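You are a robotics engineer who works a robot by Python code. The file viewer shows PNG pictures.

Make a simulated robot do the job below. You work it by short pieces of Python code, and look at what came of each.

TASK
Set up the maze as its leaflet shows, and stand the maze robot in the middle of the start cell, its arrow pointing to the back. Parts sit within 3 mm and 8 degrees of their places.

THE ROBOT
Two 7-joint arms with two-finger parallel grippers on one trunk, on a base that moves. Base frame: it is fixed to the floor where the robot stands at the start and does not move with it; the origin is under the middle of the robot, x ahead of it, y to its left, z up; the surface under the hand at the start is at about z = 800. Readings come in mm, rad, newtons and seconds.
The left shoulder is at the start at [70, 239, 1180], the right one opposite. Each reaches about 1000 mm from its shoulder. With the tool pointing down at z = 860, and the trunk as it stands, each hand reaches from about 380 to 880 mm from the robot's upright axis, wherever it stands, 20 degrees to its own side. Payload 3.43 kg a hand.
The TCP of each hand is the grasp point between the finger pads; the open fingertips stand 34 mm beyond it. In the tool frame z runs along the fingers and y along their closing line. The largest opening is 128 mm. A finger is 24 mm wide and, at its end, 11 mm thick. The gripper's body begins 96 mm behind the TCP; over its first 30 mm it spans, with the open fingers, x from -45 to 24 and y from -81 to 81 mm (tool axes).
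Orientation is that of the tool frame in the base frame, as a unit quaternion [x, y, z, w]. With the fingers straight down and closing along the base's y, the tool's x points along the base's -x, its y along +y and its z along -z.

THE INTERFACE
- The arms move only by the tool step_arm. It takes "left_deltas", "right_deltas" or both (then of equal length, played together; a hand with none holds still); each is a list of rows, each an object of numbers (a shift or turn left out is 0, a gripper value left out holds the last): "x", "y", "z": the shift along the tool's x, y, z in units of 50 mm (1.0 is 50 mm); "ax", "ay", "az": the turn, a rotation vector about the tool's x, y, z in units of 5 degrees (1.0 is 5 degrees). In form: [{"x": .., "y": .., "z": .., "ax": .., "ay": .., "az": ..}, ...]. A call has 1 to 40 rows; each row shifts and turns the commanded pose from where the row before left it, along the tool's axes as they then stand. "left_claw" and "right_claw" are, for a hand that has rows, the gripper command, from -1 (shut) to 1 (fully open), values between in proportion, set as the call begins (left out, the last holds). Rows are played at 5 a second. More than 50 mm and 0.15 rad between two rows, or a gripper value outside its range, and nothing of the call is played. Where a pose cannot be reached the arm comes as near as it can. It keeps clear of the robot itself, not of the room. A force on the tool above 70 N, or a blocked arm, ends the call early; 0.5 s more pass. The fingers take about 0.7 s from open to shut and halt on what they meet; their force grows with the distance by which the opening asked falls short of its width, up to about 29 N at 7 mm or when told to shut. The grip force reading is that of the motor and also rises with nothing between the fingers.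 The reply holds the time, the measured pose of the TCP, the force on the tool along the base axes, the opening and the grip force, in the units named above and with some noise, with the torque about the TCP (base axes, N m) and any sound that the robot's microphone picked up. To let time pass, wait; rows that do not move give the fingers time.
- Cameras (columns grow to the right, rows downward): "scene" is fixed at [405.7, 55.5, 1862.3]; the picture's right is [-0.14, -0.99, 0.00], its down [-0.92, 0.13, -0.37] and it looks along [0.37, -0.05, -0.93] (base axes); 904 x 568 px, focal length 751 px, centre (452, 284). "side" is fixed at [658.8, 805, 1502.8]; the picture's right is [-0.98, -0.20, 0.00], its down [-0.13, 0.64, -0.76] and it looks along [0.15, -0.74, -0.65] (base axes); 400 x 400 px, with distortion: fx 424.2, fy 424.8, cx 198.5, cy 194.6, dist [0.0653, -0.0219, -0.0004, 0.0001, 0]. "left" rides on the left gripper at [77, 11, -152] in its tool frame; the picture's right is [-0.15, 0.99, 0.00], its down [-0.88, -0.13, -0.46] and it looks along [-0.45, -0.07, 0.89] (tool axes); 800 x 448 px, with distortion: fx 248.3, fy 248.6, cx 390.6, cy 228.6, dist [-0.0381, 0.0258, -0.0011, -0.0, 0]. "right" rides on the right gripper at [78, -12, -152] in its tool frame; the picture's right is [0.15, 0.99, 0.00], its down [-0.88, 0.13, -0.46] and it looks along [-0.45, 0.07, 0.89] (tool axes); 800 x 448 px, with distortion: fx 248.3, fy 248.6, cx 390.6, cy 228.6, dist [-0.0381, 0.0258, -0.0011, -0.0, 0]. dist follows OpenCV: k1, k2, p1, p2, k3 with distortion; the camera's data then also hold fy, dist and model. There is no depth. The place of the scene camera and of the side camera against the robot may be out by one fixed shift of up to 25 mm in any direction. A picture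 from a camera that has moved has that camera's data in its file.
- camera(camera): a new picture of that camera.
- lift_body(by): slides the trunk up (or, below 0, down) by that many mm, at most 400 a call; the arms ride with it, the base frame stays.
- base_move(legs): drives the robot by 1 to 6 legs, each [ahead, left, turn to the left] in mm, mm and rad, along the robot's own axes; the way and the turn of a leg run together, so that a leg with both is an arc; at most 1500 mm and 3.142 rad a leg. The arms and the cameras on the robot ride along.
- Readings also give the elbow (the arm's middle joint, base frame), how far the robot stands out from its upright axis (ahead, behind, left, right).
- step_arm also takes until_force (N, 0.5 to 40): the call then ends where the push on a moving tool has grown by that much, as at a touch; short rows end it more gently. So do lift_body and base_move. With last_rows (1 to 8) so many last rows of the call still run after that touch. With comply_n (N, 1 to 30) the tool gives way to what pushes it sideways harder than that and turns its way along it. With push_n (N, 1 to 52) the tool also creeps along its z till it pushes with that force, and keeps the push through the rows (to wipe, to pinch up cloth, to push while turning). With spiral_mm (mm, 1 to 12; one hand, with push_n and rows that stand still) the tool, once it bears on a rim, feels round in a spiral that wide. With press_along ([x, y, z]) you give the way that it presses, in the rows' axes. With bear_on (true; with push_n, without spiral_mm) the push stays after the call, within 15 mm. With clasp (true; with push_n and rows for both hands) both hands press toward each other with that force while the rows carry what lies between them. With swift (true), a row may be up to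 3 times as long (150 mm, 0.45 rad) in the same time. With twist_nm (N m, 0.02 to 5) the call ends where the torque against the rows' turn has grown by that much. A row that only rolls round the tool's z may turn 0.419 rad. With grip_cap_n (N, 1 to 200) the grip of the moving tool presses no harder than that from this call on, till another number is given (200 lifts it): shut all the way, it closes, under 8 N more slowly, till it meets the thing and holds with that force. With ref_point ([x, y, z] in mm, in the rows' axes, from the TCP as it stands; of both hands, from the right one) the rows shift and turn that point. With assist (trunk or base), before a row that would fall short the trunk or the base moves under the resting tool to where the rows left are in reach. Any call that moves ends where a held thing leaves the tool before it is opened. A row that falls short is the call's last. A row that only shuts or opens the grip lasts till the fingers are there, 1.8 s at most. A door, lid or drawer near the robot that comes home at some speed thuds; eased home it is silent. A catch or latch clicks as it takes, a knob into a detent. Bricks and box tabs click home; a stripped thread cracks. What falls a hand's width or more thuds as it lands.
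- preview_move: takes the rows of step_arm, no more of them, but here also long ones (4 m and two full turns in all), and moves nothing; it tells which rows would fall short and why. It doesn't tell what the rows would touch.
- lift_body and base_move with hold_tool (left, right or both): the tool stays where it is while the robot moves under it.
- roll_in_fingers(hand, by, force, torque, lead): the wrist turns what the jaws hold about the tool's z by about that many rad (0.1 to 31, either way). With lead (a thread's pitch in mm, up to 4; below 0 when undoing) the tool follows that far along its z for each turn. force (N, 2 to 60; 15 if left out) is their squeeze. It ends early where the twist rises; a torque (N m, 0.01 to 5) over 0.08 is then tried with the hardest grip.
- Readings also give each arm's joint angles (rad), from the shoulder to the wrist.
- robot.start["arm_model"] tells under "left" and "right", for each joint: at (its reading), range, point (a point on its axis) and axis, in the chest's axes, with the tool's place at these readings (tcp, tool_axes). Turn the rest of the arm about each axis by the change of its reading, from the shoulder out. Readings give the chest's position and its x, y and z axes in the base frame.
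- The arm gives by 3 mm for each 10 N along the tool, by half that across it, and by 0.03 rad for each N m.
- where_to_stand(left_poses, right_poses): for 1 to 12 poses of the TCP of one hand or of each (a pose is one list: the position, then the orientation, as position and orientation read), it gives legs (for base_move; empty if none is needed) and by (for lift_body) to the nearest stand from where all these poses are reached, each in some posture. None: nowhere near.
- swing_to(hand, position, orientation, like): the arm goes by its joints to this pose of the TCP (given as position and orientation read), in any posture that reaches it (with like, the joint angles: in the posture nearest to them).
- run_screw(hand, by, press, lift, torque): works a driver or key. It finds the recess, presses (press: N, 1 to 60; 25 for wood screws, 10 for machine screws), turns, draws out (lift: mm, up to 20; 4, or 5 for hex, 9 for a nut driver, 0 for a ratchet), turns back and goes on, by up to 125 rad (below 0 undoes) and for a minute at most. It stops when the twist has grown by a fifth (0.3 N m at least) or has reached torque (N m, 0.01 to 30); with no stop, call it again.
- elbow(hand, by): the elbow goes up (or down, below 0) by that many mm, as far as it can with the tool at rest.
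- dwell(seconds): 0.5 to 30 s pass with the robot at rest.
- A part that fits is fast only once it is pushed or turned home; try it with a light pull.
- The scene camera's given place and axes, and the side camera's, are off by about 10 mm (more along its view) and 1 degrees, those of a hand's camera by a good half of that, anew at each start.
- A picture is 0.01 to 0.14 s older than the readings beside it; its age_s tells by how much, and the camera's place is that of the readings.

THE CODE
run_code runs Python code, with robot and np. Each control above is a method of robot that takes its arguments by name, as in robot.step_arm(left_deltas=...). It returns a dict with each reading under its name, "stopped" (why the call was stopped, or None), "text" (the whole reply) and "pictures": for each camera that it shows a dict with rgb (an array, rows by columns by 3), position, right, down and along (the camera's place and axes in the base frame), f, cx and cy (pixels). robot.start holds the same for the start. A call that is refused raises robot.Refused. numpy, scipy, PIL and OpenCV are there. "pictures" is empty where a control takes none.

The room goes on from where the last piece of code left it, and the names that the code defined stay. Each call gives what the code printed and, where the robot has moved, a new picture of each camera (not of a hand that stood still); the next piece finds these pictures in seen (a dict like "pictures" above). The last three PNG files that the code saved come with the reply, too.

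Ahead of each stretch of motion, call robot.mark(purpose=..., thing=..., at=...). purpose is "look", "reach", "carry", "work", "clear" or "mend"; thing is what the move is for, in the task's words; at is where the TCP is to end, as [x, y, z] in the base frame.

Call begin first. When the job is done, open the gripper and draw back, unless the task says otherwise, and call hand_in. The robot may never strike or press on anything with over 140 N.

Request:
begin()

```text
The code runs in /workdir/runs/start0.
clock: 0.0
left_position: [494.0, 169.1, 1057.6]
left_orientation: [-0.001, 1.0, 0.0, 0.0]
left_contact_force: [0.2, 0.1, 0.0]
left_ft_torque: [0.01, 0.0, 0.0]
left_finger_gap: 127.9
left_grip_force: 0.1
left_joint angles: [1.489, 0.651, -1.11, 2.115, -1.412, 1.955, -1.662]
left_elbow: [431.3, 476.4, 1165.6]
right_position: [540.7, -306.8, 1073.6]
right_orientation: [0.0, 1.0, -0.001, 0.0]
right_contact_force: [0.8, -0.5, -0.7]
right_ft_torque: [-0.04, 0.02, 0.0]
right_finger_gap: 128.0
right_grip_force: 0.0
right_joint angles: [1.461, 0.892, -1.037, 1.951, -1.466, 2.011, -2.077]
right_elbow: [363.6, -554.9, 1165.2]
trunk travel left (down, up): [-660.0, 280.0]
robot x, y, heading: [-3.0, -1.0, 0.0]
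stands out: [596.0, 299.0, 556.0, 640.0]
chest position: [4.9, -0.4, 1179.4]
chest axes: [[1.0, 0.0, -0.0041], [0.0, 1.0, 0.0005], [0.0041, -0.0005, 1.0]]
at 0 s; pictures: scene, right, left, side
```

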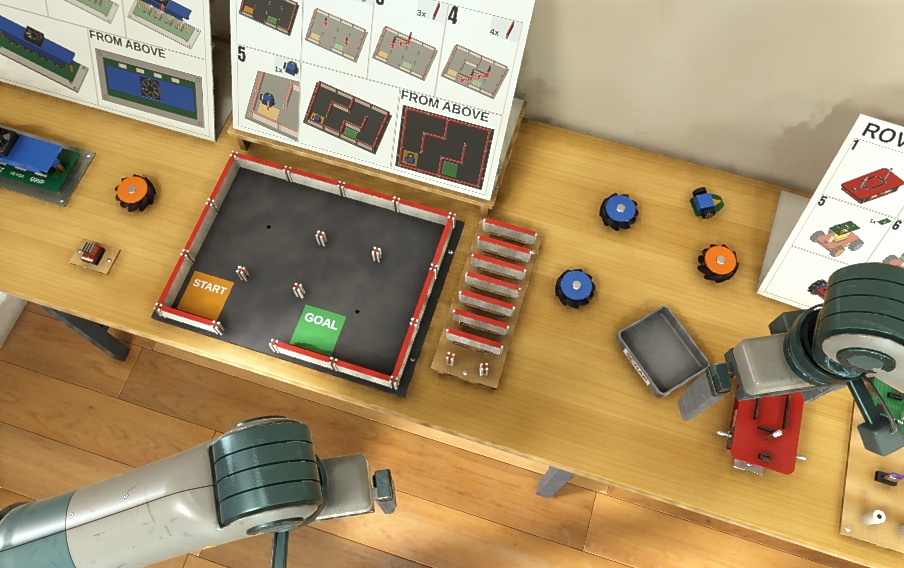

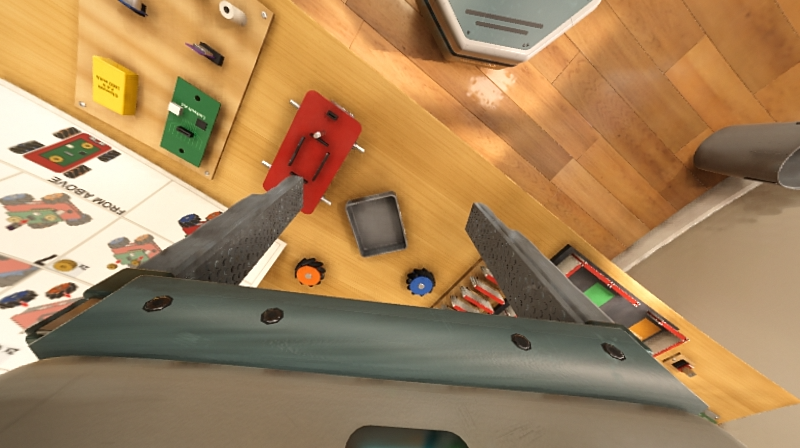

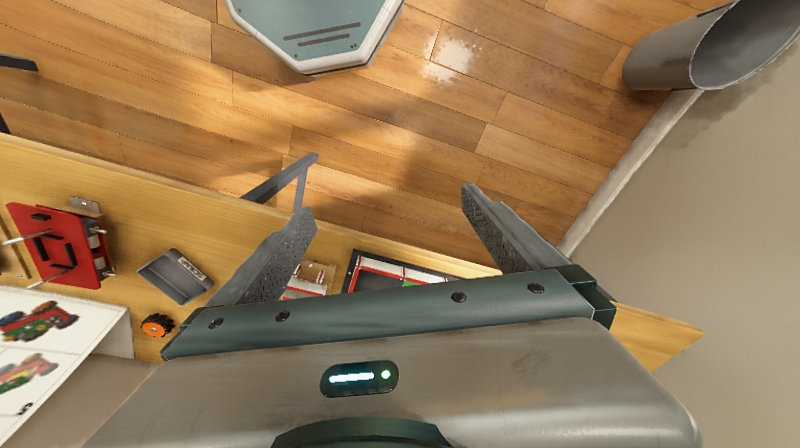

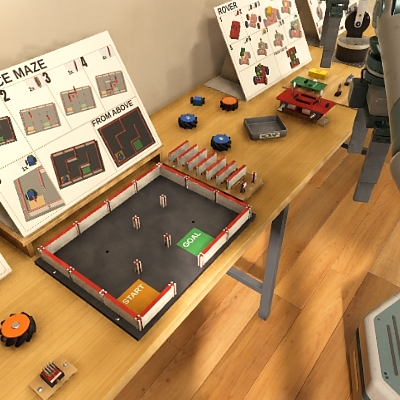

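```python
from PIL import Image
import cv2, json
print(robot.start.keys())
P=robot.start['pictures']
for k,v in P.items():
    print(k,{a:(b if a!='rgb' else b.shape) for a,b in v.items()})
def crop(p,box,s,name,interp=cv2.INTER_CUBIC):
    im=p['rgb'] if isinstance(p,dict) else p
    x0,y0,x1,y1=box
    c=cv2.resize(np.ascontiguousarray(im[y0:y1,x0:x1]),None,fx=s,fy=s,interpolation=interp)
    Image.fromarray(c).save(name)
crop(P['scene'],(220,0,540,215),4,'a.png')
crop(P['scene'],(140,140,560,410),3,'b.png')
crop(P['side'],(0,20,200,250),5,'c.png')
print(robot.start['arm_model'])
```

```text
dict_keys(['stopped', 'text', 'clock', 'left_position', 'left_orientation', 'left_contact_force', 'left_ft_torque', 'left_finger_gap', 'left_grip_force', 'left_joint angles', 'left_elbow', 'right_position', 'right_orientation', 'right_contact_force', 'right_ft_torque', 'right_finger_gap', 'right_grip_force', 'right_joint angles', 'right_elbow', 'trunk travel left (down, up)', 'robot x, y, heading', 'stands out', 'chest position', 'chest axes', 'pictures', 'arm_model'])
scene {'position': array([ 405.7,   55.5, 1862.3]), 'right': array([-0.1437, -0.9896,  0.    ]), 'down': array([-0.9175,  0.1332, -0.3747]), 'along': array([ 0.3708, -0.0538, -0.9272]), 'f': 750.6, 'cx': 452.0, 'cy': 284.0, 'age_s': 0.039, 'rgb': (568, 904, 3)}
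right {'position': array([ 464.3, -319. , 1225. ]), 'right': array([-0.1464,  0.9892,  0.0013]), 'down': array([0.8811, 0.1298, 0.4548]), 'along': array([ 0.4497,  0.0678, -0.8906]), 'f': 248.3, 'cx': 390.6, 'cy': 228.6, 'fy': 248.6, 'dist': array([-0.0381,  0.0258, -0.0011, -0.    ,  0.    ]), 'model': 'radial', 'age_s': 0.047, 'rgb': (448, 800, 3)}
left {'position': array([ 417.5,  179.6, 1210. ]), 'right': array([1.472e-01, 9.891e-01, 5.000e-04]), 'down': array([ 0.8807, -0.1314,  0.4552]), 'along': array([ 0.4502, -0.0665, -0.8904]), 'f': 248.3, 'cx': 390.6, 'cy': 228.6, 'fy': 248.6, 'dist': array([-0.0381,  0.0258, -0.0011, -0.    ,  0.    ]), 'model': 'radial', 'age_s': 0.029, 'rgb': (448, 800, 3)}
side {'position': array([ 658.8,  805. , 1502.8]), 'right': array([-0.98  , -0.1988,  0.    ]), 'down': array([-0.13  ,  0.6408, -0.7566]), 'along': array([ 0.1504, -0.7415, -0.6539]), 'f': 424.2, 'cx': 198.5, 'cy': 194.6, 'fy': 424.8, 'dist': array([ 0.0653, -0.0219, -0.0004,  0.0001,  0.    ]), 'model': 'radial', 'age_s': 0.087, 'rgb': (400, 400, 3)}
{'left': {'at': [1.48877, 0.65014, -1.11073, 2.11464, -1.4118, 1.95425, -1.66225], 'range': [[-1.15192, 2.96706], [-0.40143, 2.56563], [-2.56563, 2.56563], [0.03491, 2.51327], [-2.86234, 2.86234], [-2.00713, 2.00713], [-3.00197, 3.00197]], 'point': [[65.2, 163.9, 0.6], [65.2, 240.0, 0.5], [167.2, 317.8, -7.5], [424.0, 476.0, -13.1], [464.6, 381.5, 32.4], [483.3, 170.1, 118.3], [483.8, 170.1, 63.3]], 'axis': [[0.0, -1.0, 0.0005], [0.0779, 0.0005, 0.997], [-0.7936, -0.6053, 0.0623], [0.1982, -0.3539, -0.914], [-0.0817, 0.9233, -0.3752], [0.9958, 0.0912, 0.0075], [-0.0076, 0.0006, 1.0]], 'slides': [False, False, False, False, False, False, False], 'tcp': [485.1, 170.0, -117.7], 'tool_axes': [[-1.0, 0.0001, -0.0076], [0.0001,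 1.0, -0.0006], [0.0076, -0.0006, -1.0]]}, 'right': {'at': [1.46084, 0.89169, -1.0369, 1.95198, -1.4666, 2.01062, -2.07747], 'range': [[-1.15192, 2.96706], [-0.40143, 2.56563], [-2.56563, 2.56563], [0.03491, 2.51327], [-2.86234, 2.86234], [-2.00713, 2.00713], [-3.00197, 3.00197]], 'point': [[65.2, -162.7, 0.7], [65.2, -238.9, 0.7], [145.5, -338.9, -7.7], [356.3, -554.6, -13.3], [430.9, -486.4, 36.1], [530.7, -305.2, 134.1], [531.1, -305.2, 79.1]], 'axis': [[0.0, -1.0, 0.0005], [-0.1056, -0.0005, -0.9944], [0.6246, -0.7782, -0.066], [-0.3028, -0.3192, 0.898], [0.4359, 0.7915, 0.4283], [-0.8744, 0.4851, -0.0065], [0.0071, -0.0007, -1.0]], 'slides': [False, False, False, False, False, False, False], 'tcp': [532.3, -305.3, -101.9], 'tool_axes': [[-1.0, -0.0002, -0.0071], [-0.0002, 1.0, -0.0007], [0.0071, -0.0007, -1.0]]}}
at 0 s; pictures: a.png, b.png, c.png
```

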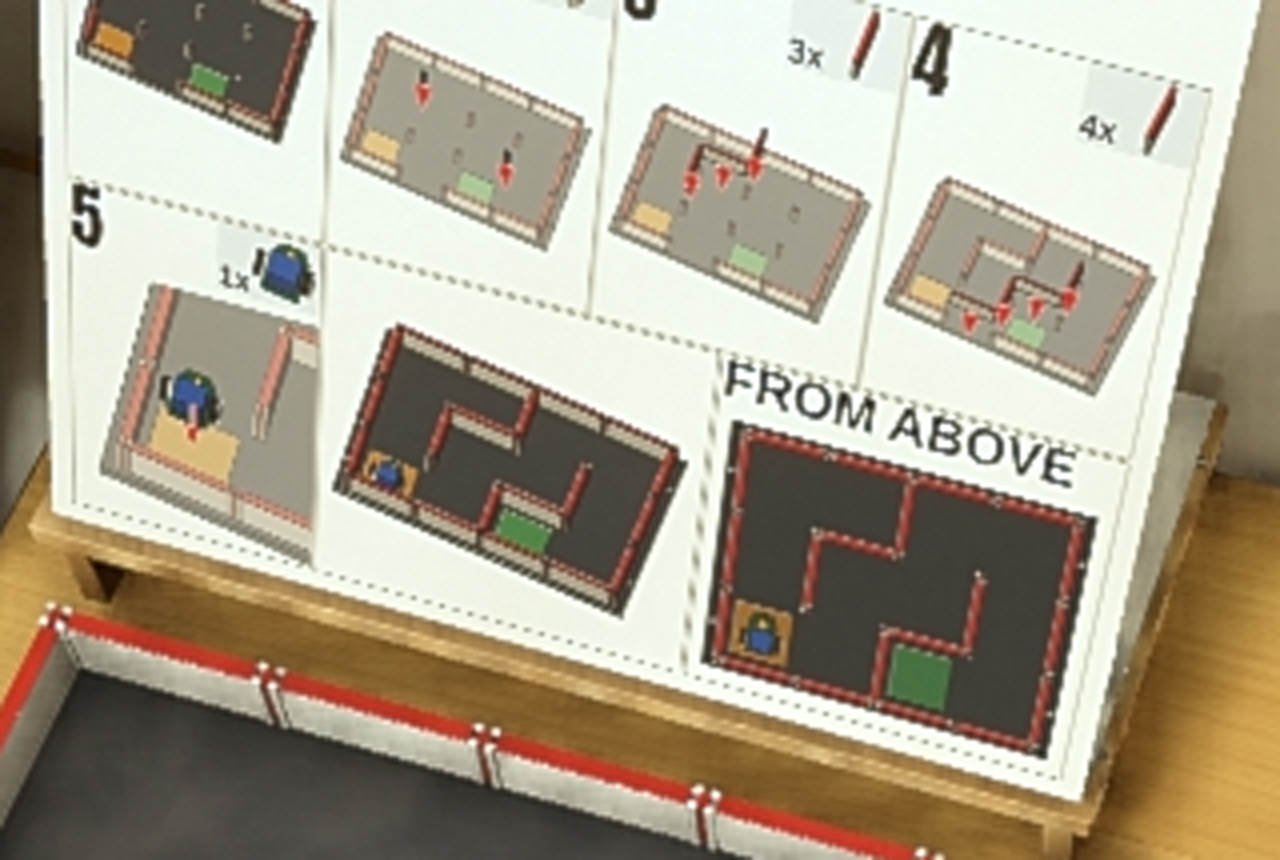

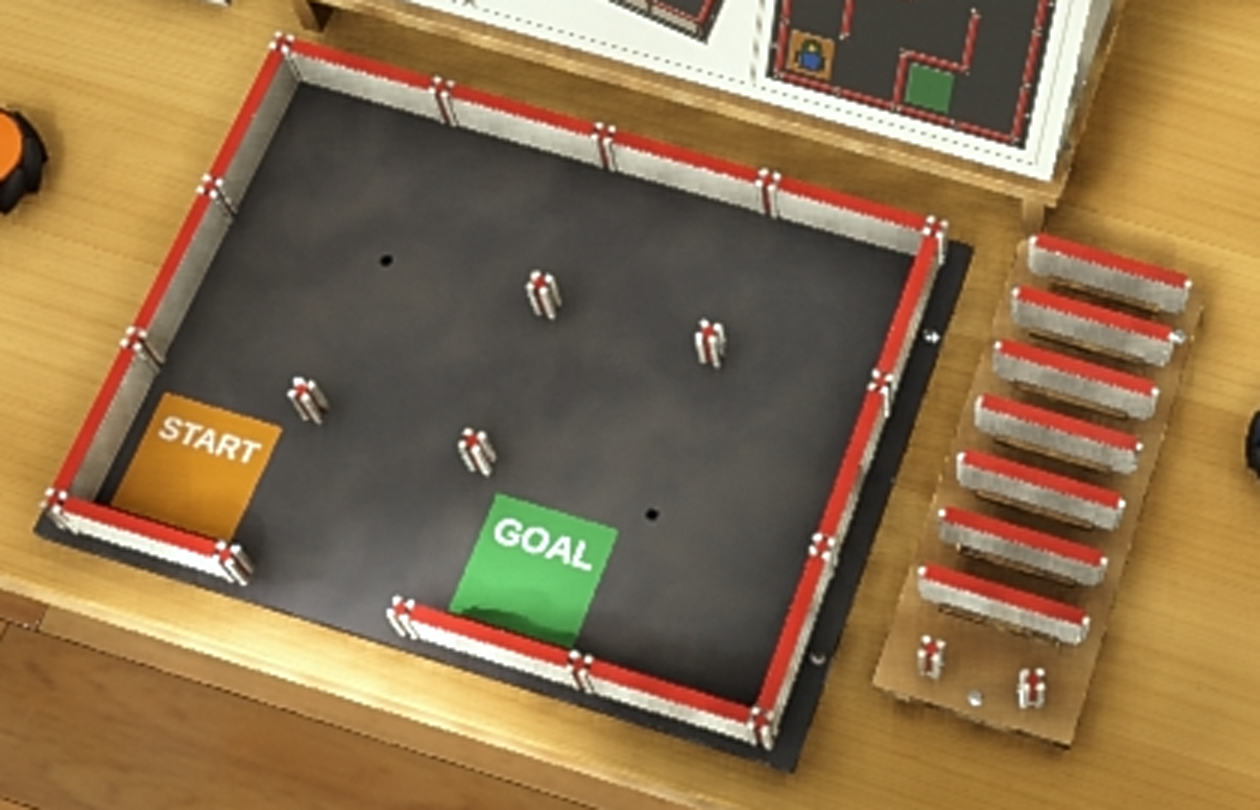

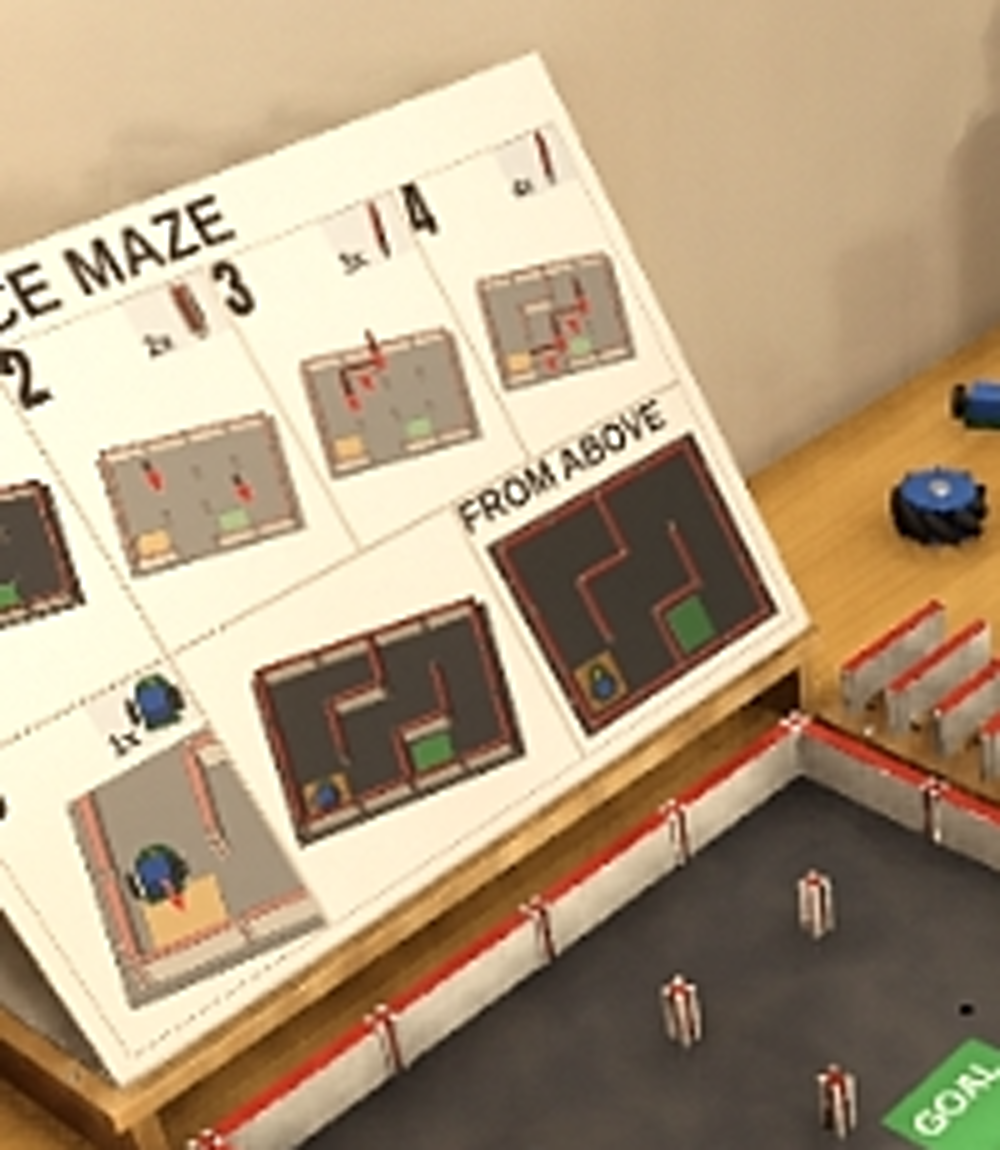

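```python
def avg(cam,n=8):
    ims=[]
    for i in range(n):
        r=robot.camera(camera=cam); p=r['pictures'][cam]; ims.append(p['rgb'].astype(np.float32))
    p=dict(p); p['rgbf']=np.mean(ims,0); p['rgb']=np.clip(p['rgbf']+.5,0,255).astype(np.uint8); p['sd']=float(np.std(ims,0).mean())
    return p,r
S0,r=avg('scene',12); D0,r=avg('side',12); print(r['text'],S0['sd'],D0['sd'])
crop(S0,(670,170,740,235),12,'a.png',cv2.INTER_LANCZOS4)
crop(S0,(420,205,560,400),6,'b.png',cv2.INTER_LANCZOS4)
crop(D0,(150,80,280,210),8,'c.png',cv2.INTER_LANCZOS4)
```

```text
taken 0.7293692231178284 0.7038245797157288
at 0 s; pictures: a.png, b.png, c.png
```

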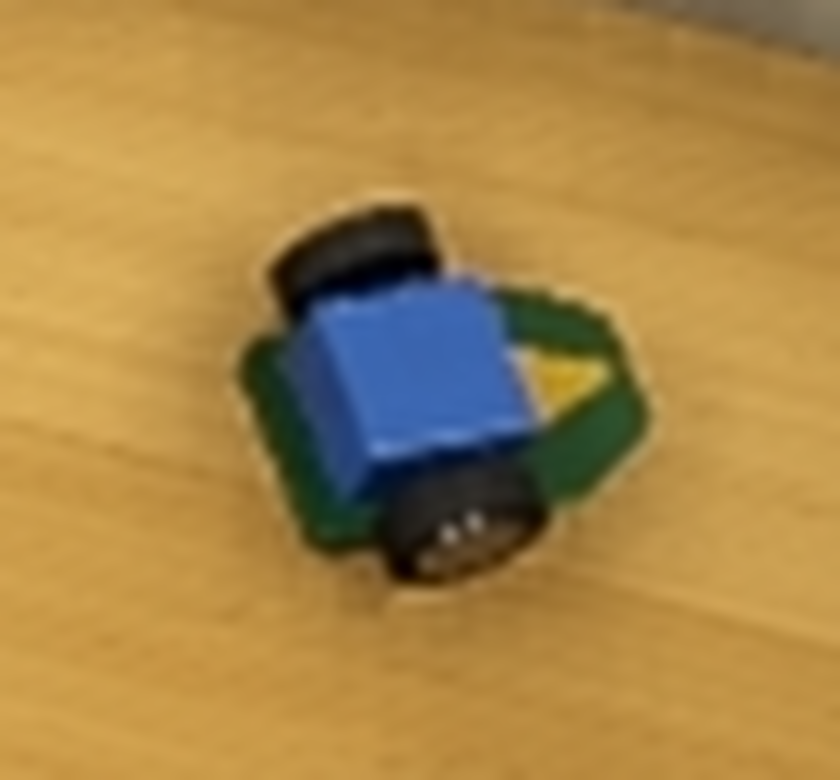

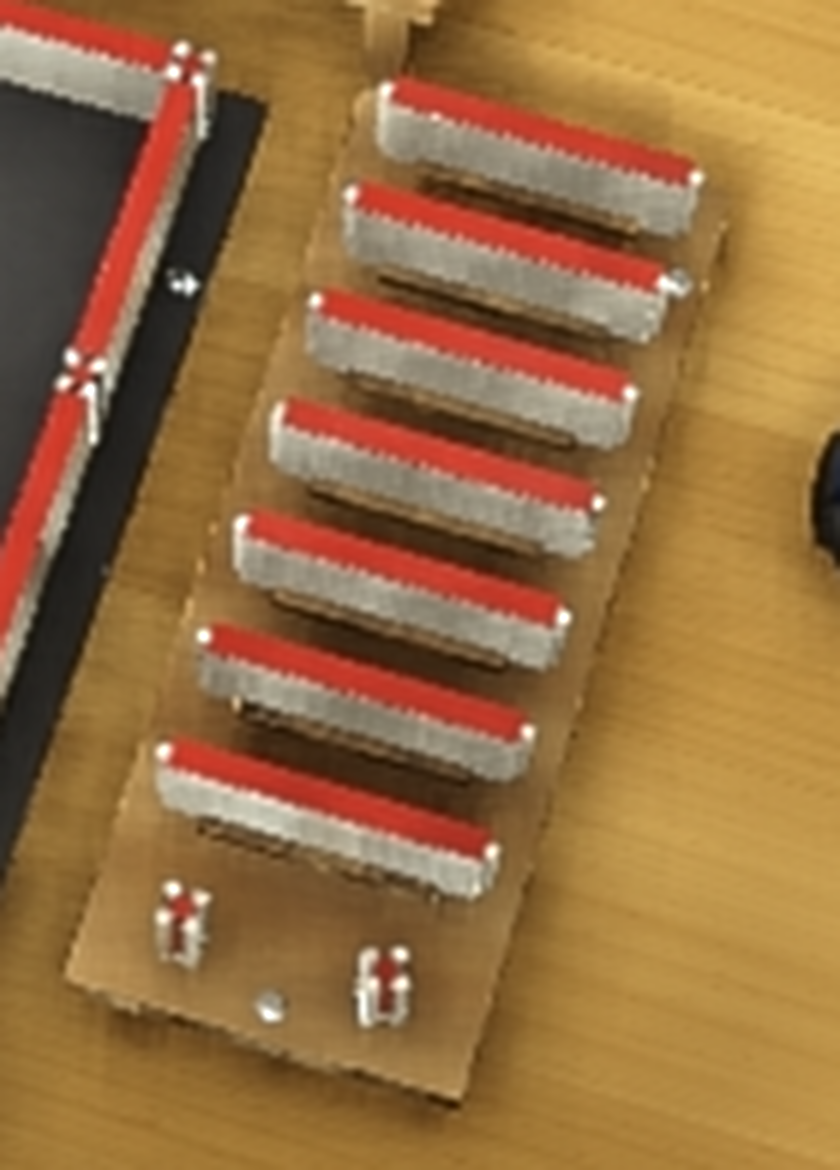

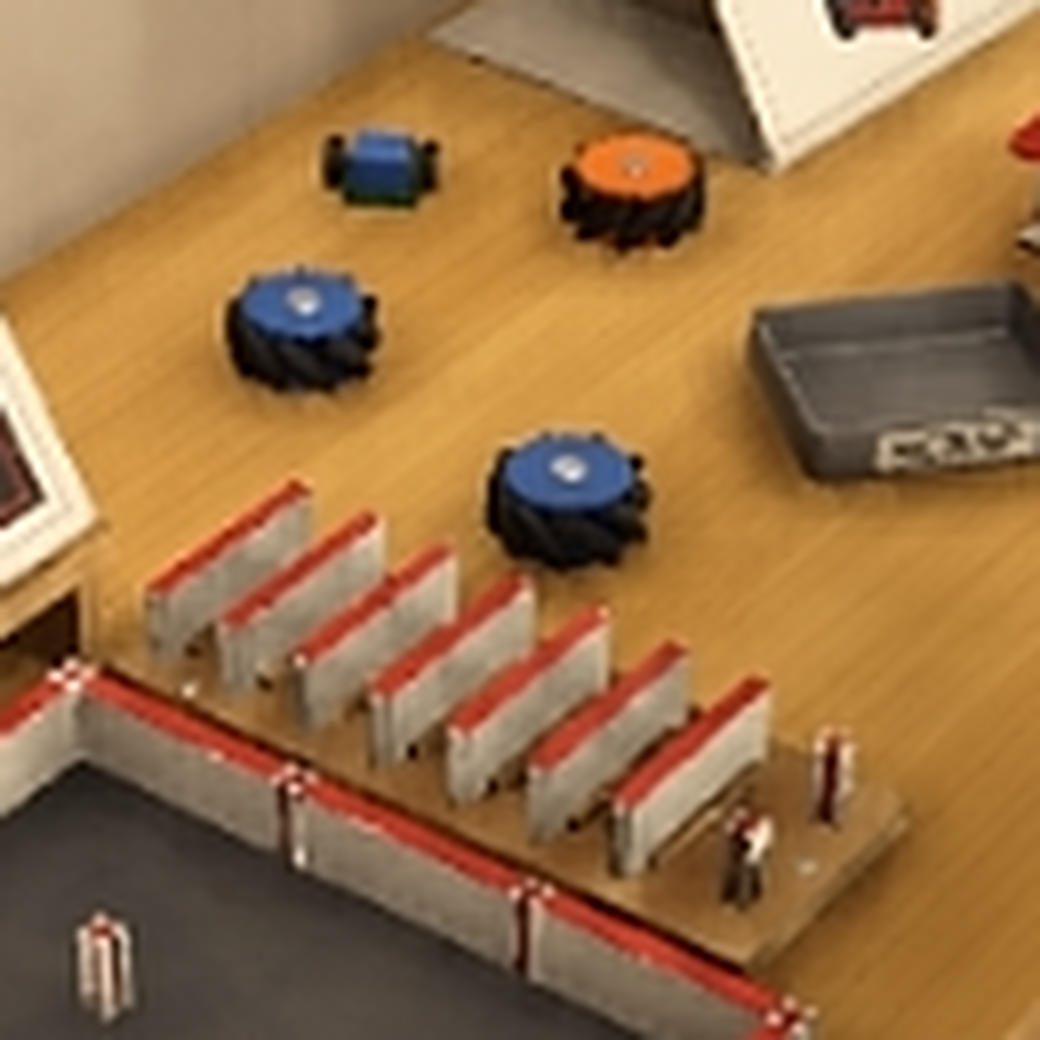

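```python
from scipy.spatial.transform import Rotation as Rot
from scipy.optimize import least_squares
def camR(p):
    R=np.array([p['right'],p['down'],p['along']],float)
    u,s,vt=np.linalg.svd(R); return u@vt
def KD(p):
    return np.array([[p['f'],0,p['cx']],[0,p.get('fy',p['f']),p['cy']],[0,0,1.]]), np.array(p.get('dist',np.zeros(5)),float)
def proj(p,X):
    X=np.atleast_2d(np.array(X,float)); Xc=(X-p['position'])@camR(p).T
    K,D=KD(p)
    return cv2.projectPoints(Xc,np.zeros(3),np.zeros(3),K,D)[0][:,0]
def ray(p,uv):
    K,D=KD(p); uv=np.atleast_2d(np.array(uv,float))
    n=cv2.undistortPointsIter(uv[:,None,:],K,D,None,None,(3,100,1e-10))[:,0]
    d=np.c_[n,np.ones(len(n))]@camR(p); return d/np.linalg.norm(d,axis=1)[:,None]
def onz(p,uv,z):
    d=ray(p,uv); t=(z-p['position'][2])/d[:,2]; return p['position']+d*t[:,None]
def tri(obs):
    A=np.zeros((3,3));b=np.zeros(3)
    for p,uv in obs:
        d=ray(p,uv)[0]; M=np.eye(3)-np.outer(d,d); A+=M; b+=M@p['position']
    X=np.linalg.solve(A,b); return X,[np.round(proj(p,X)[0]-uv,1) for p,uv in obs]
np.set_printoptions(precision=2,suppress=True,linewidth=150)
crop(S0,(140,140,320,360),6,'a.png',cv2.INTER_LANCZOS4)
crop(S0,(260,170,480,410),6,'b.png',cv2.INTER_LANCZOS4)
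crop(D0,(25,150,265,350),6,'c.png',cv2.INTER_LANCZOS4)
```

```text
at 0 s; pictures: a.png, b.png, c.png
```

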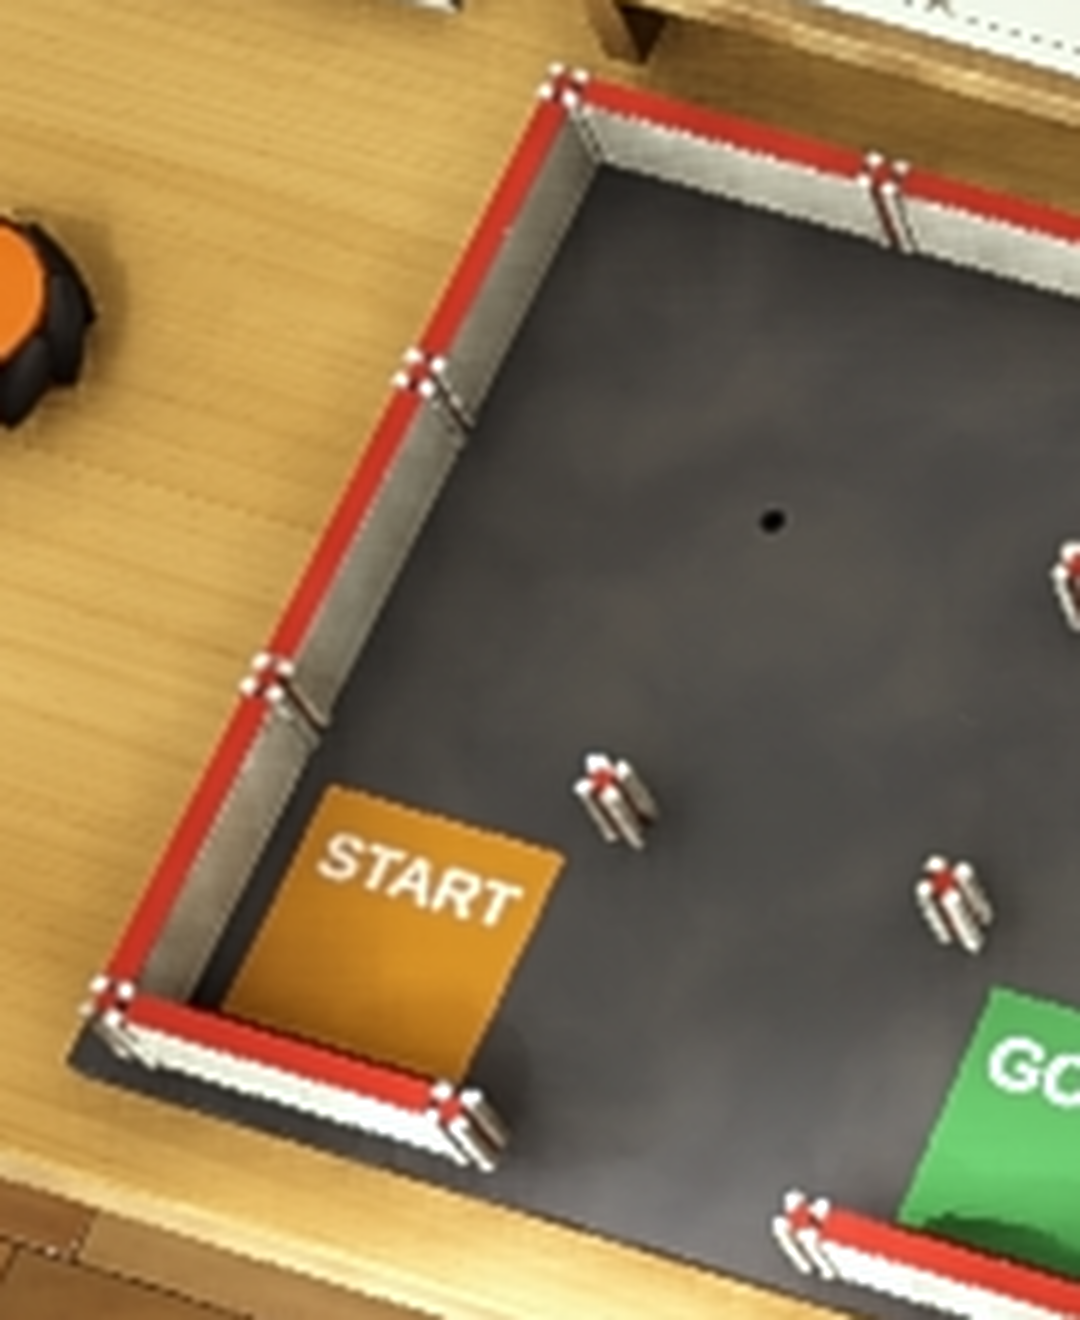

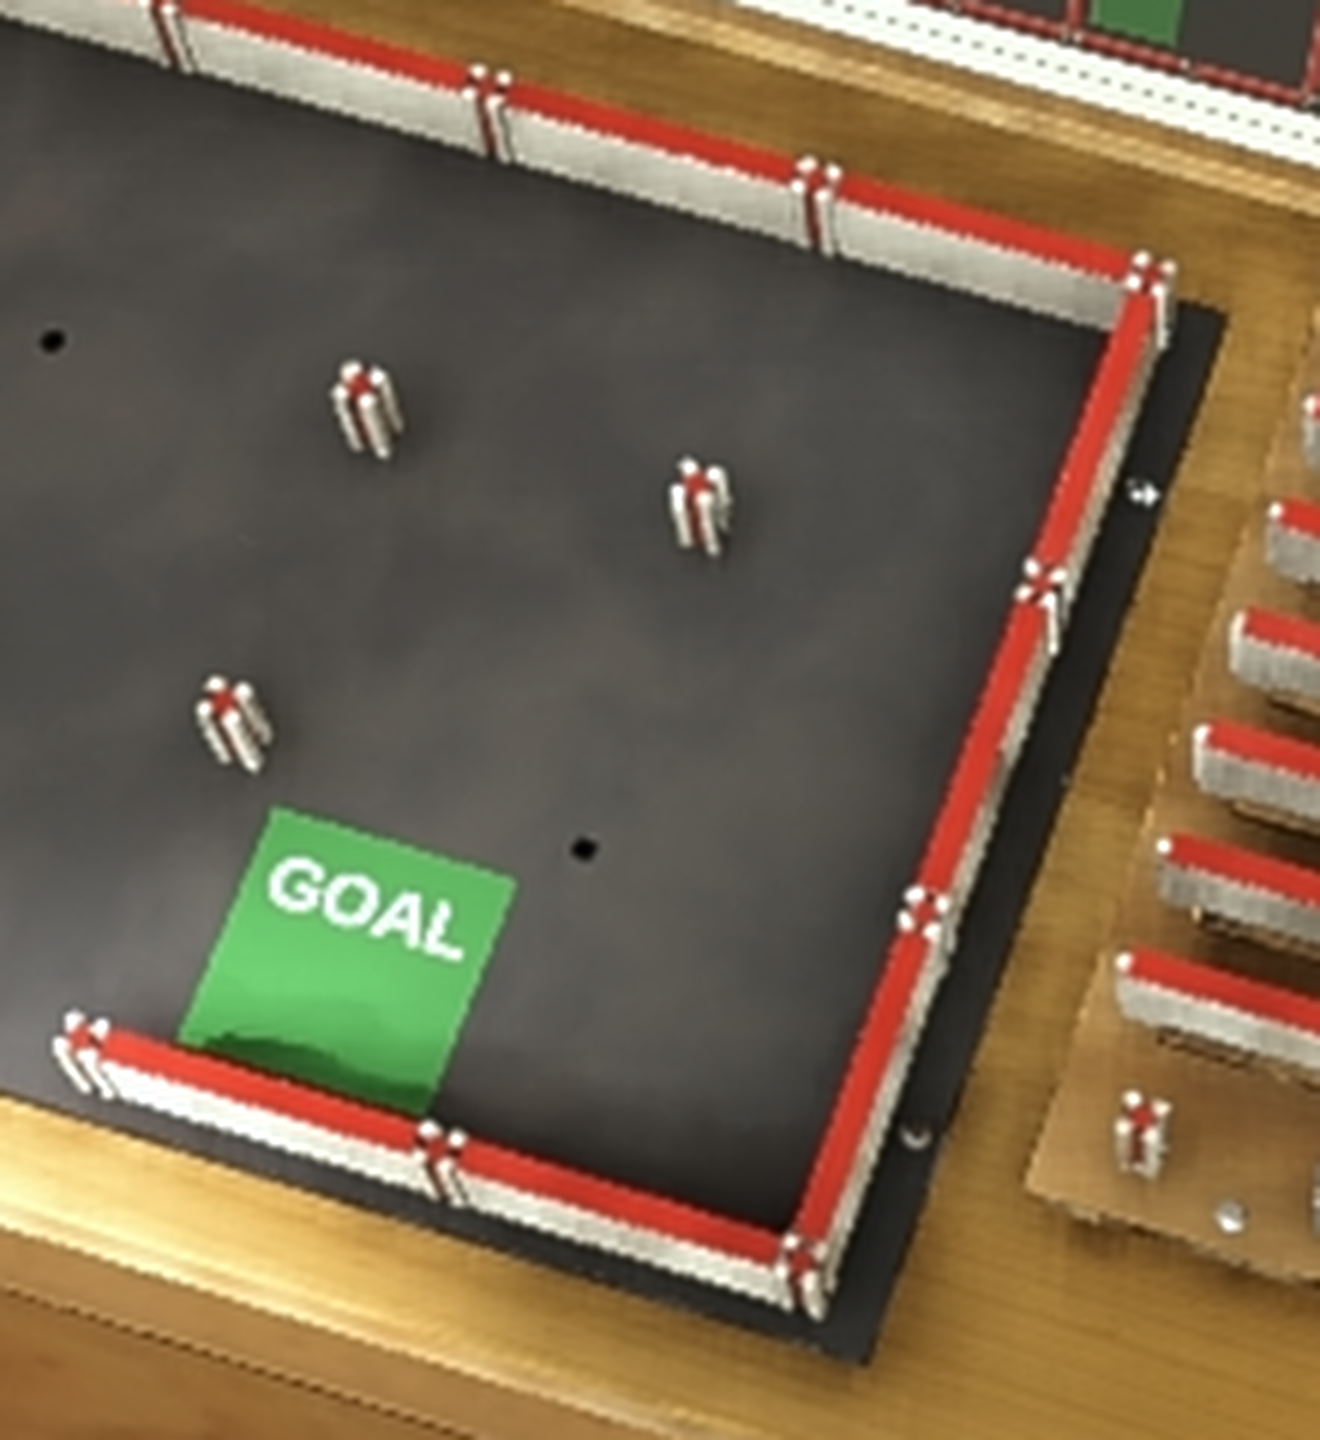

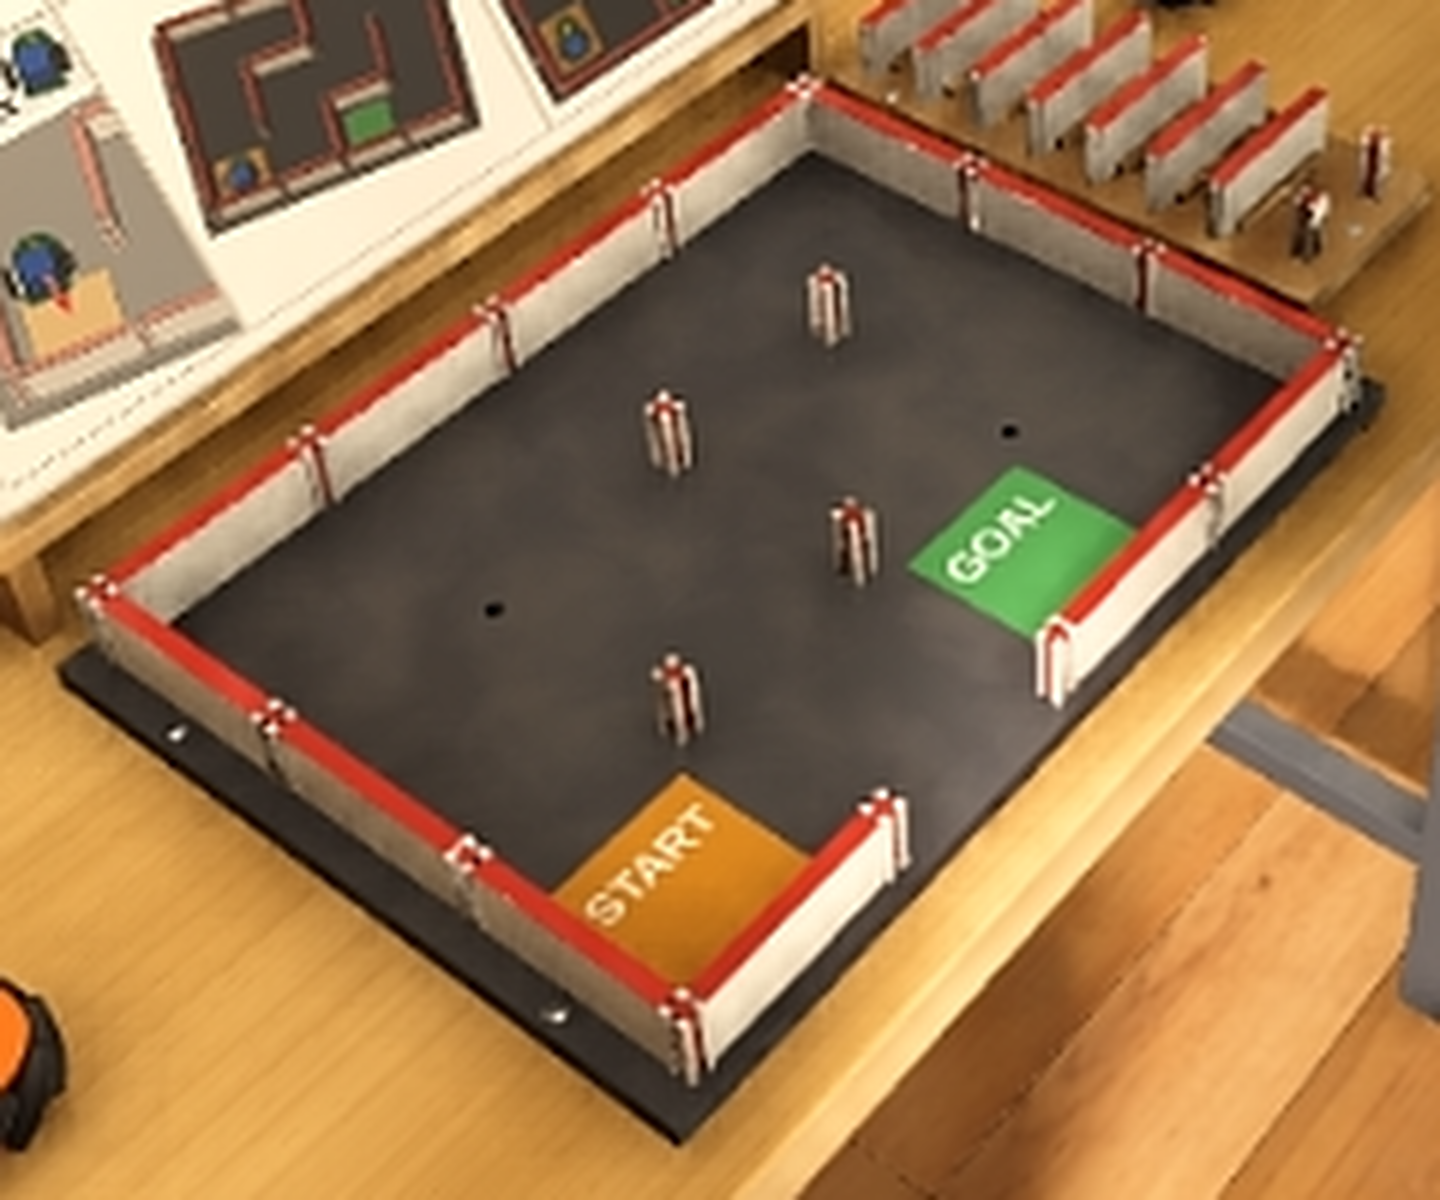

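```python
def zz(o,s,d): return {k:np.array([o[0]+(v[0]+.5)/s-.5,o[1]+(v[1]+.5)/s-.5]) for k,v in d.items()}
sc=zz((140,140),6,{(0,3,1):(565,87),(1,3,1):(884,173),(0,2,1):(420,372),(0,1,1):(267,677),(0,0,1):(108,999),(1,1,1):(604,779),(1,0,1):(450,1106),(2,1,1):(944,881),(2,0,1):(801,1216),(1,2,0):(772,521)})
sc.update(zz((260,170),6,{(2,3,1):(488,88),(3,3,1):(818,179),(4,3,1):(1151,274),(2,2,1):(360,384),(3,2,1):(698,483),(4,2,1):(1041,584),(4,1,1):(923,912),(4,0,1):(799,1261),(3,0,1):(439,1148),(3,1,0):(584,849)}))
sd=zz((25,150),6,{(0,3,1):(97,592),(1,3,1):(305,441),(2,3,1):(489,310),(3,3,1):(655,192),(4,3,1):(803,88),(4,2,1):(970,167),(4,1,1):(1148,251),(4,0,1):(1342,344),(3,0,1):(1207,479),(2,0,1):(1056,630),(1,0,1):(882,804),(0,0,1):(681,1005),(0,1,1):(467,854),(0,2,1):(273,718),(1,1,1):(672,670),(2,1,1):(851,510),(2,2,1):(665,404),(3,2,1):(827,275),(1,2,0):(493,609),(3,1,0):(1009,431)})
for k in sorted(sc): print(k,*tri([(S0,sc[k]),(D0,sd[k])]))
def adj(p,d):
    q=dict(p); R=camR(p)@Rot.from_rotvec(d[3:6]).as_matrix().T
    q['position']=p['position']+d[:3]; q['right'],q['down'],q['along']=R; return q
def G(m,i,j,t=0):
    # m: x0,y0,zfloor,theta(back direction),pitch,h
    b=np.array([np.cos(m[3]),np.sin(m[3]),0]); r=np.array([np.sin(m[3]),-np.cos(m[3]),0])
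    return np.array(m[:3])+m[4]*(i*r+j*b)+[0,0,m[5]*t]
def res(x):
    m=x[:6]; a=adj(S0,x[6:12]); b=adj(D0,x[12:18])
    r=[(proj(a,[G(m,*k) for k in sc])-np.array(list(sc.values()))).ravel()/.3,(proj(b,[G(m,*k) for k in sd])-np.array(list(sd.values()))).ravel()/.3]
    r+= [x[6:9]/7,x[9:12]/.012,x[12:15]/7,x[15:18]/.012]
    return np.concatenate(r)
o=least_squares(res,np.r_[850,450,810,-.45,90,25,np.zeros(12)],x_scale='jac'); print(o.x[:6],np.degrees(o.x[3]),o.x[6:9],np.degrees(o.x[9:12]),o.x[12:15],np.degrees(o.x[15:]),np.std(o.fun))
m0=o.x[:6]; Sa=adj(S0,o.x[6:12]); Da=adj(D0,o.x[12:18])
```

```text
(0, 0, 1) [838.75 416.49 861.03] [array([ 0. , -3.9]), array([2.8, 1.5])]
(0, 1, 1) [918.3  378.77 860.45] [array([-0.3, -3.8]), array([2.7, 1.4])]
(0, 2, 1) [998.44 340.41 859.16] [array([-0.5, -3.6]), array([2.6, 1.4])]
(0, 3, 1) [1077.79  301.7   858.76] [array([-0.7, -3.8]), array([2.7, 1.5])]
(1, 0, 1) [799.84 336.71 861.05] [array([ 0.1, -3.8]), array([2.6, 1.4])]
(1, 1, 1) [879.53 298.12 860.41] [array([-0.2, -4. ]), array([2.6, 1.4])]
(1, 2, 0) [959.4  260.34 830.49] [array([-0.3, -3.8]), array([2.5, 1.4])]
(1, 3, 1) [1040.25  221.35  858.61] [array([-0.5, -3.8]), array([2.5, 1.4])]
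(2, 0, 1) [761.01 256.54 860.5 ] [array([ 0.2, -3.8]), array([2.4, 1.2])]
(2, 1, 1) [840.66 218.1  861.18] [array([-0.1, -4. ]), array([2.5, 1.3])]
(2, 2, 1) [920.48 179.59 860.44] [array([-0.3, -3.8]), array([2.3, 1.3])]
(2, 3, 1) [1001.72  141.37  857.55] [array([-0.5, -4.2]), array([2.5, 1.4])]
(3, 0, 1) [722.6  176.35 859.09] [array([ 0.2, -3.9]), array([2.3, 1.2])]
(3, 1, 0) [802.05 138.62 830.59] [array([ 0. , -3.9]), array([2.2, 1.2])]
(3, 2, 1) [881.52  99.63 860.92] [array([-0.2, -3.9]), array([2.2, 1.2])]
(3, 3, 1) [962.98  61.02 857.6 ] [array([-0.3, -3.9]), array([2.1, 1.3])]
(4, 0, 1) [683.9   97.03 859.38] [array([ 0.2, -4. ]), array([2.2, 1.1])]
(4, 1, 1) [763.78  58.67 859.12] [array([ 0. , -3.9]), array([2.1, 1.1])]
(4, 2, 1) [843.69  19.98 857.86] [array([-0.1, -3.6]), array([1.9, 1.1])]
(4, 3, 1) [924.21 -18.52 857.09] [array([-0.2, -3.7]), array([1.9, 1.1])]
[842.95 411.22 838.01  -0.45  88.55  29.06] -25.821538380878525 [1.45 1.32 3.68] [-0.37 -0.53 -0.01] [-1.45 -1.32 -3.68] [-0.49 -0.26 -0.12] 0.674538492568654
at 0 s; pictures: none, as the robot has not moved
```

```python
L0,r=avg('left',6); R0,r=avg('right',6)
th=m0[3]; bv=np.array([np.cos(th),np.sin(th),0]); rv=np.array([np.sin(th),-np.cos(th),0])
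def rb(X): X=np.atleast_2d(X); return np.c_[X@rv,X@bv,X[:,2]].round(0)
print('maze00',rb(G(m0,0,0)))
print('table edge',rb(onz(Sa,[(0,292),(300,383),(600,478)],822)))
print('legs scene',rb(onz(Sa,[(125,360),(545,496)],20)))
print('leg L',rb(onz(L0,[(315,155),(38,62)],0)))
print('wall L',rb(onz(L0,[(560,245),(670,95)],0)),'bin',rb(onz(L0,[(625,75)],0)))
print('base front',onz(L0,[(305,73),(365,66),(240,32)],100),onz(L0,[(305,73),(365,66),(240,32)],250))
print('leaflet BR',[rb(tri([(Sa,(490,200)),(Da,(161.5,145))])[0])],tri([(Sa,(490,200)),(Da,(161.5,145))])[1])
print('leaflet BL',[rb(tri([(Sa,(233,127.5)),(Da,(24,237))])[0])],tri([(Sa,(233,127.5)),(Da,(24,237))])[1])
X,e=tri([(Sa,(522.5,22.5)),(Da,(110.5,44))]); print('leaflet dashed corner',rb(X),e)
X,e=tri([(Sa,(704.6,200.3)),(Da,(197.5,97.5))]); print('mouse top',X,rb(X),e)
X,e=tri([(Sa,(449.8,355.7)),(Da,(243,182))]); print('post a',X,rb(X),e)
X,e=tri([(Sa,(483.6,366.3)),(Da,(253.7,172))]); print('post b',X,rb(X),e)
wl=zz((420,205),6,dict(enumerate([(164,751),(204,635),(242,523),(279,410),(316,300),(351,194),(387,90)])))
wr=zz((420,205),6,dict(enumerate([(491,851),(528,733),(563,617),(598,502),(630,393),(664,284),(696,177)])))
for k in wl:
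    a=onz(Sa,wl[k],865)[0]; b=onz(Sa,wr[k],865)[0]; print(k,rb(a),rb(b),np.linalg.norm(a-b),np.degrees(np.arctan2((b-a)@bv,(b-a)@rv)))
crop(R0,(240,170,720,400),3,'a.png',cv2.INTER_LANCZOS4)
crop(L0,(120,150,600,350),3,'b.png',cv2.INTER_LANCZOS4)
crop(D0,(300,0,400,220),5,'c.png',cv2.INTER_LANCZOS4)
```

```text
maze00 [[-737.  580.  838.]]
table edge [[-994.  540.  822.]
 [-515.  546.  822.]
 [ -76.  546.  822.]]
legs scene [[-1182.   623.    20.]
 [  -74.   622.    20.]]
leg L [[ -66.  619.    0.]
 [1017.  601.    0.]]
wall L [[-1489.   699.     0.]
 [-1481.   -80.     0.]] bin [[-1249.   -90.     0.]]
base front [[ 268.5  -129.69  100.  ]
 [ 280.75  102.4   100.  ]
 [ 114.09 -323.13  100.  ]] [[ 288.64  -87.9   250.  ]
 [ 299.23  112.83  250.  ]
 [ 155.09 -255.19  250.  ]]
leaflet BR [array([[-333.,  878.,  885.]])] [array([0. , 0.4]), array([-0.2, -0.1])]
leaflet BL [array([[-747.,  878.,  887.]])] [array([0.1, 0.5]), array([-0.3, -0.2])]
leaflet dashed corner [[-342. 1008. 1118.]] [array([-0. , -0.3]), array([0.1, 0.1])]
mouse top [ 906.34 -412.98  853.17] [[-23. 996. 853.]] [array([-0. , -0.2]), array([0.1, 0.1])]
post a [710.57  10.62 869.64] [[-319.  635.  870.]] [array([-0. ,  0.1]), array([-0., -0.])]
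post b [689.31 -33.3  869.5 ] [[-270.  635.  870.]] [array([ 0. , -0.2]), array([0.1, 0. ])]
0 [[-335.  672.  865.]] [[-255.  671.  865.]] 80.0012687209811 -0.2462264717220942
1 [[-335.  702.  865.]] [[-255.  702.  865.]] 80.03144416891364 -0.2480356596290123
2 [[-335.  732.  865.]] [[-255.  732.  865.]] 79.89551390438827 0.11140671593886912
3 [[-335.  763.  865.]] [[-255.  763.  865.]] 80.1359172969046 0.18302185667438844
4 [[-335.  794.  865.]] [[-255.  793.  865.]] 79.8760120384179 -0.4428030610512868
5 [[-335.  824.  865.]] [[-255.  824.  865.]] 80.22769121222818 -0.11955494916488552
6 [[-335.  854.  865.]] [[-255.  855.  865.]] 79.86191177369145 0.05861801357596875
at 0 s; pictures: a.png, b.png, c.png
```

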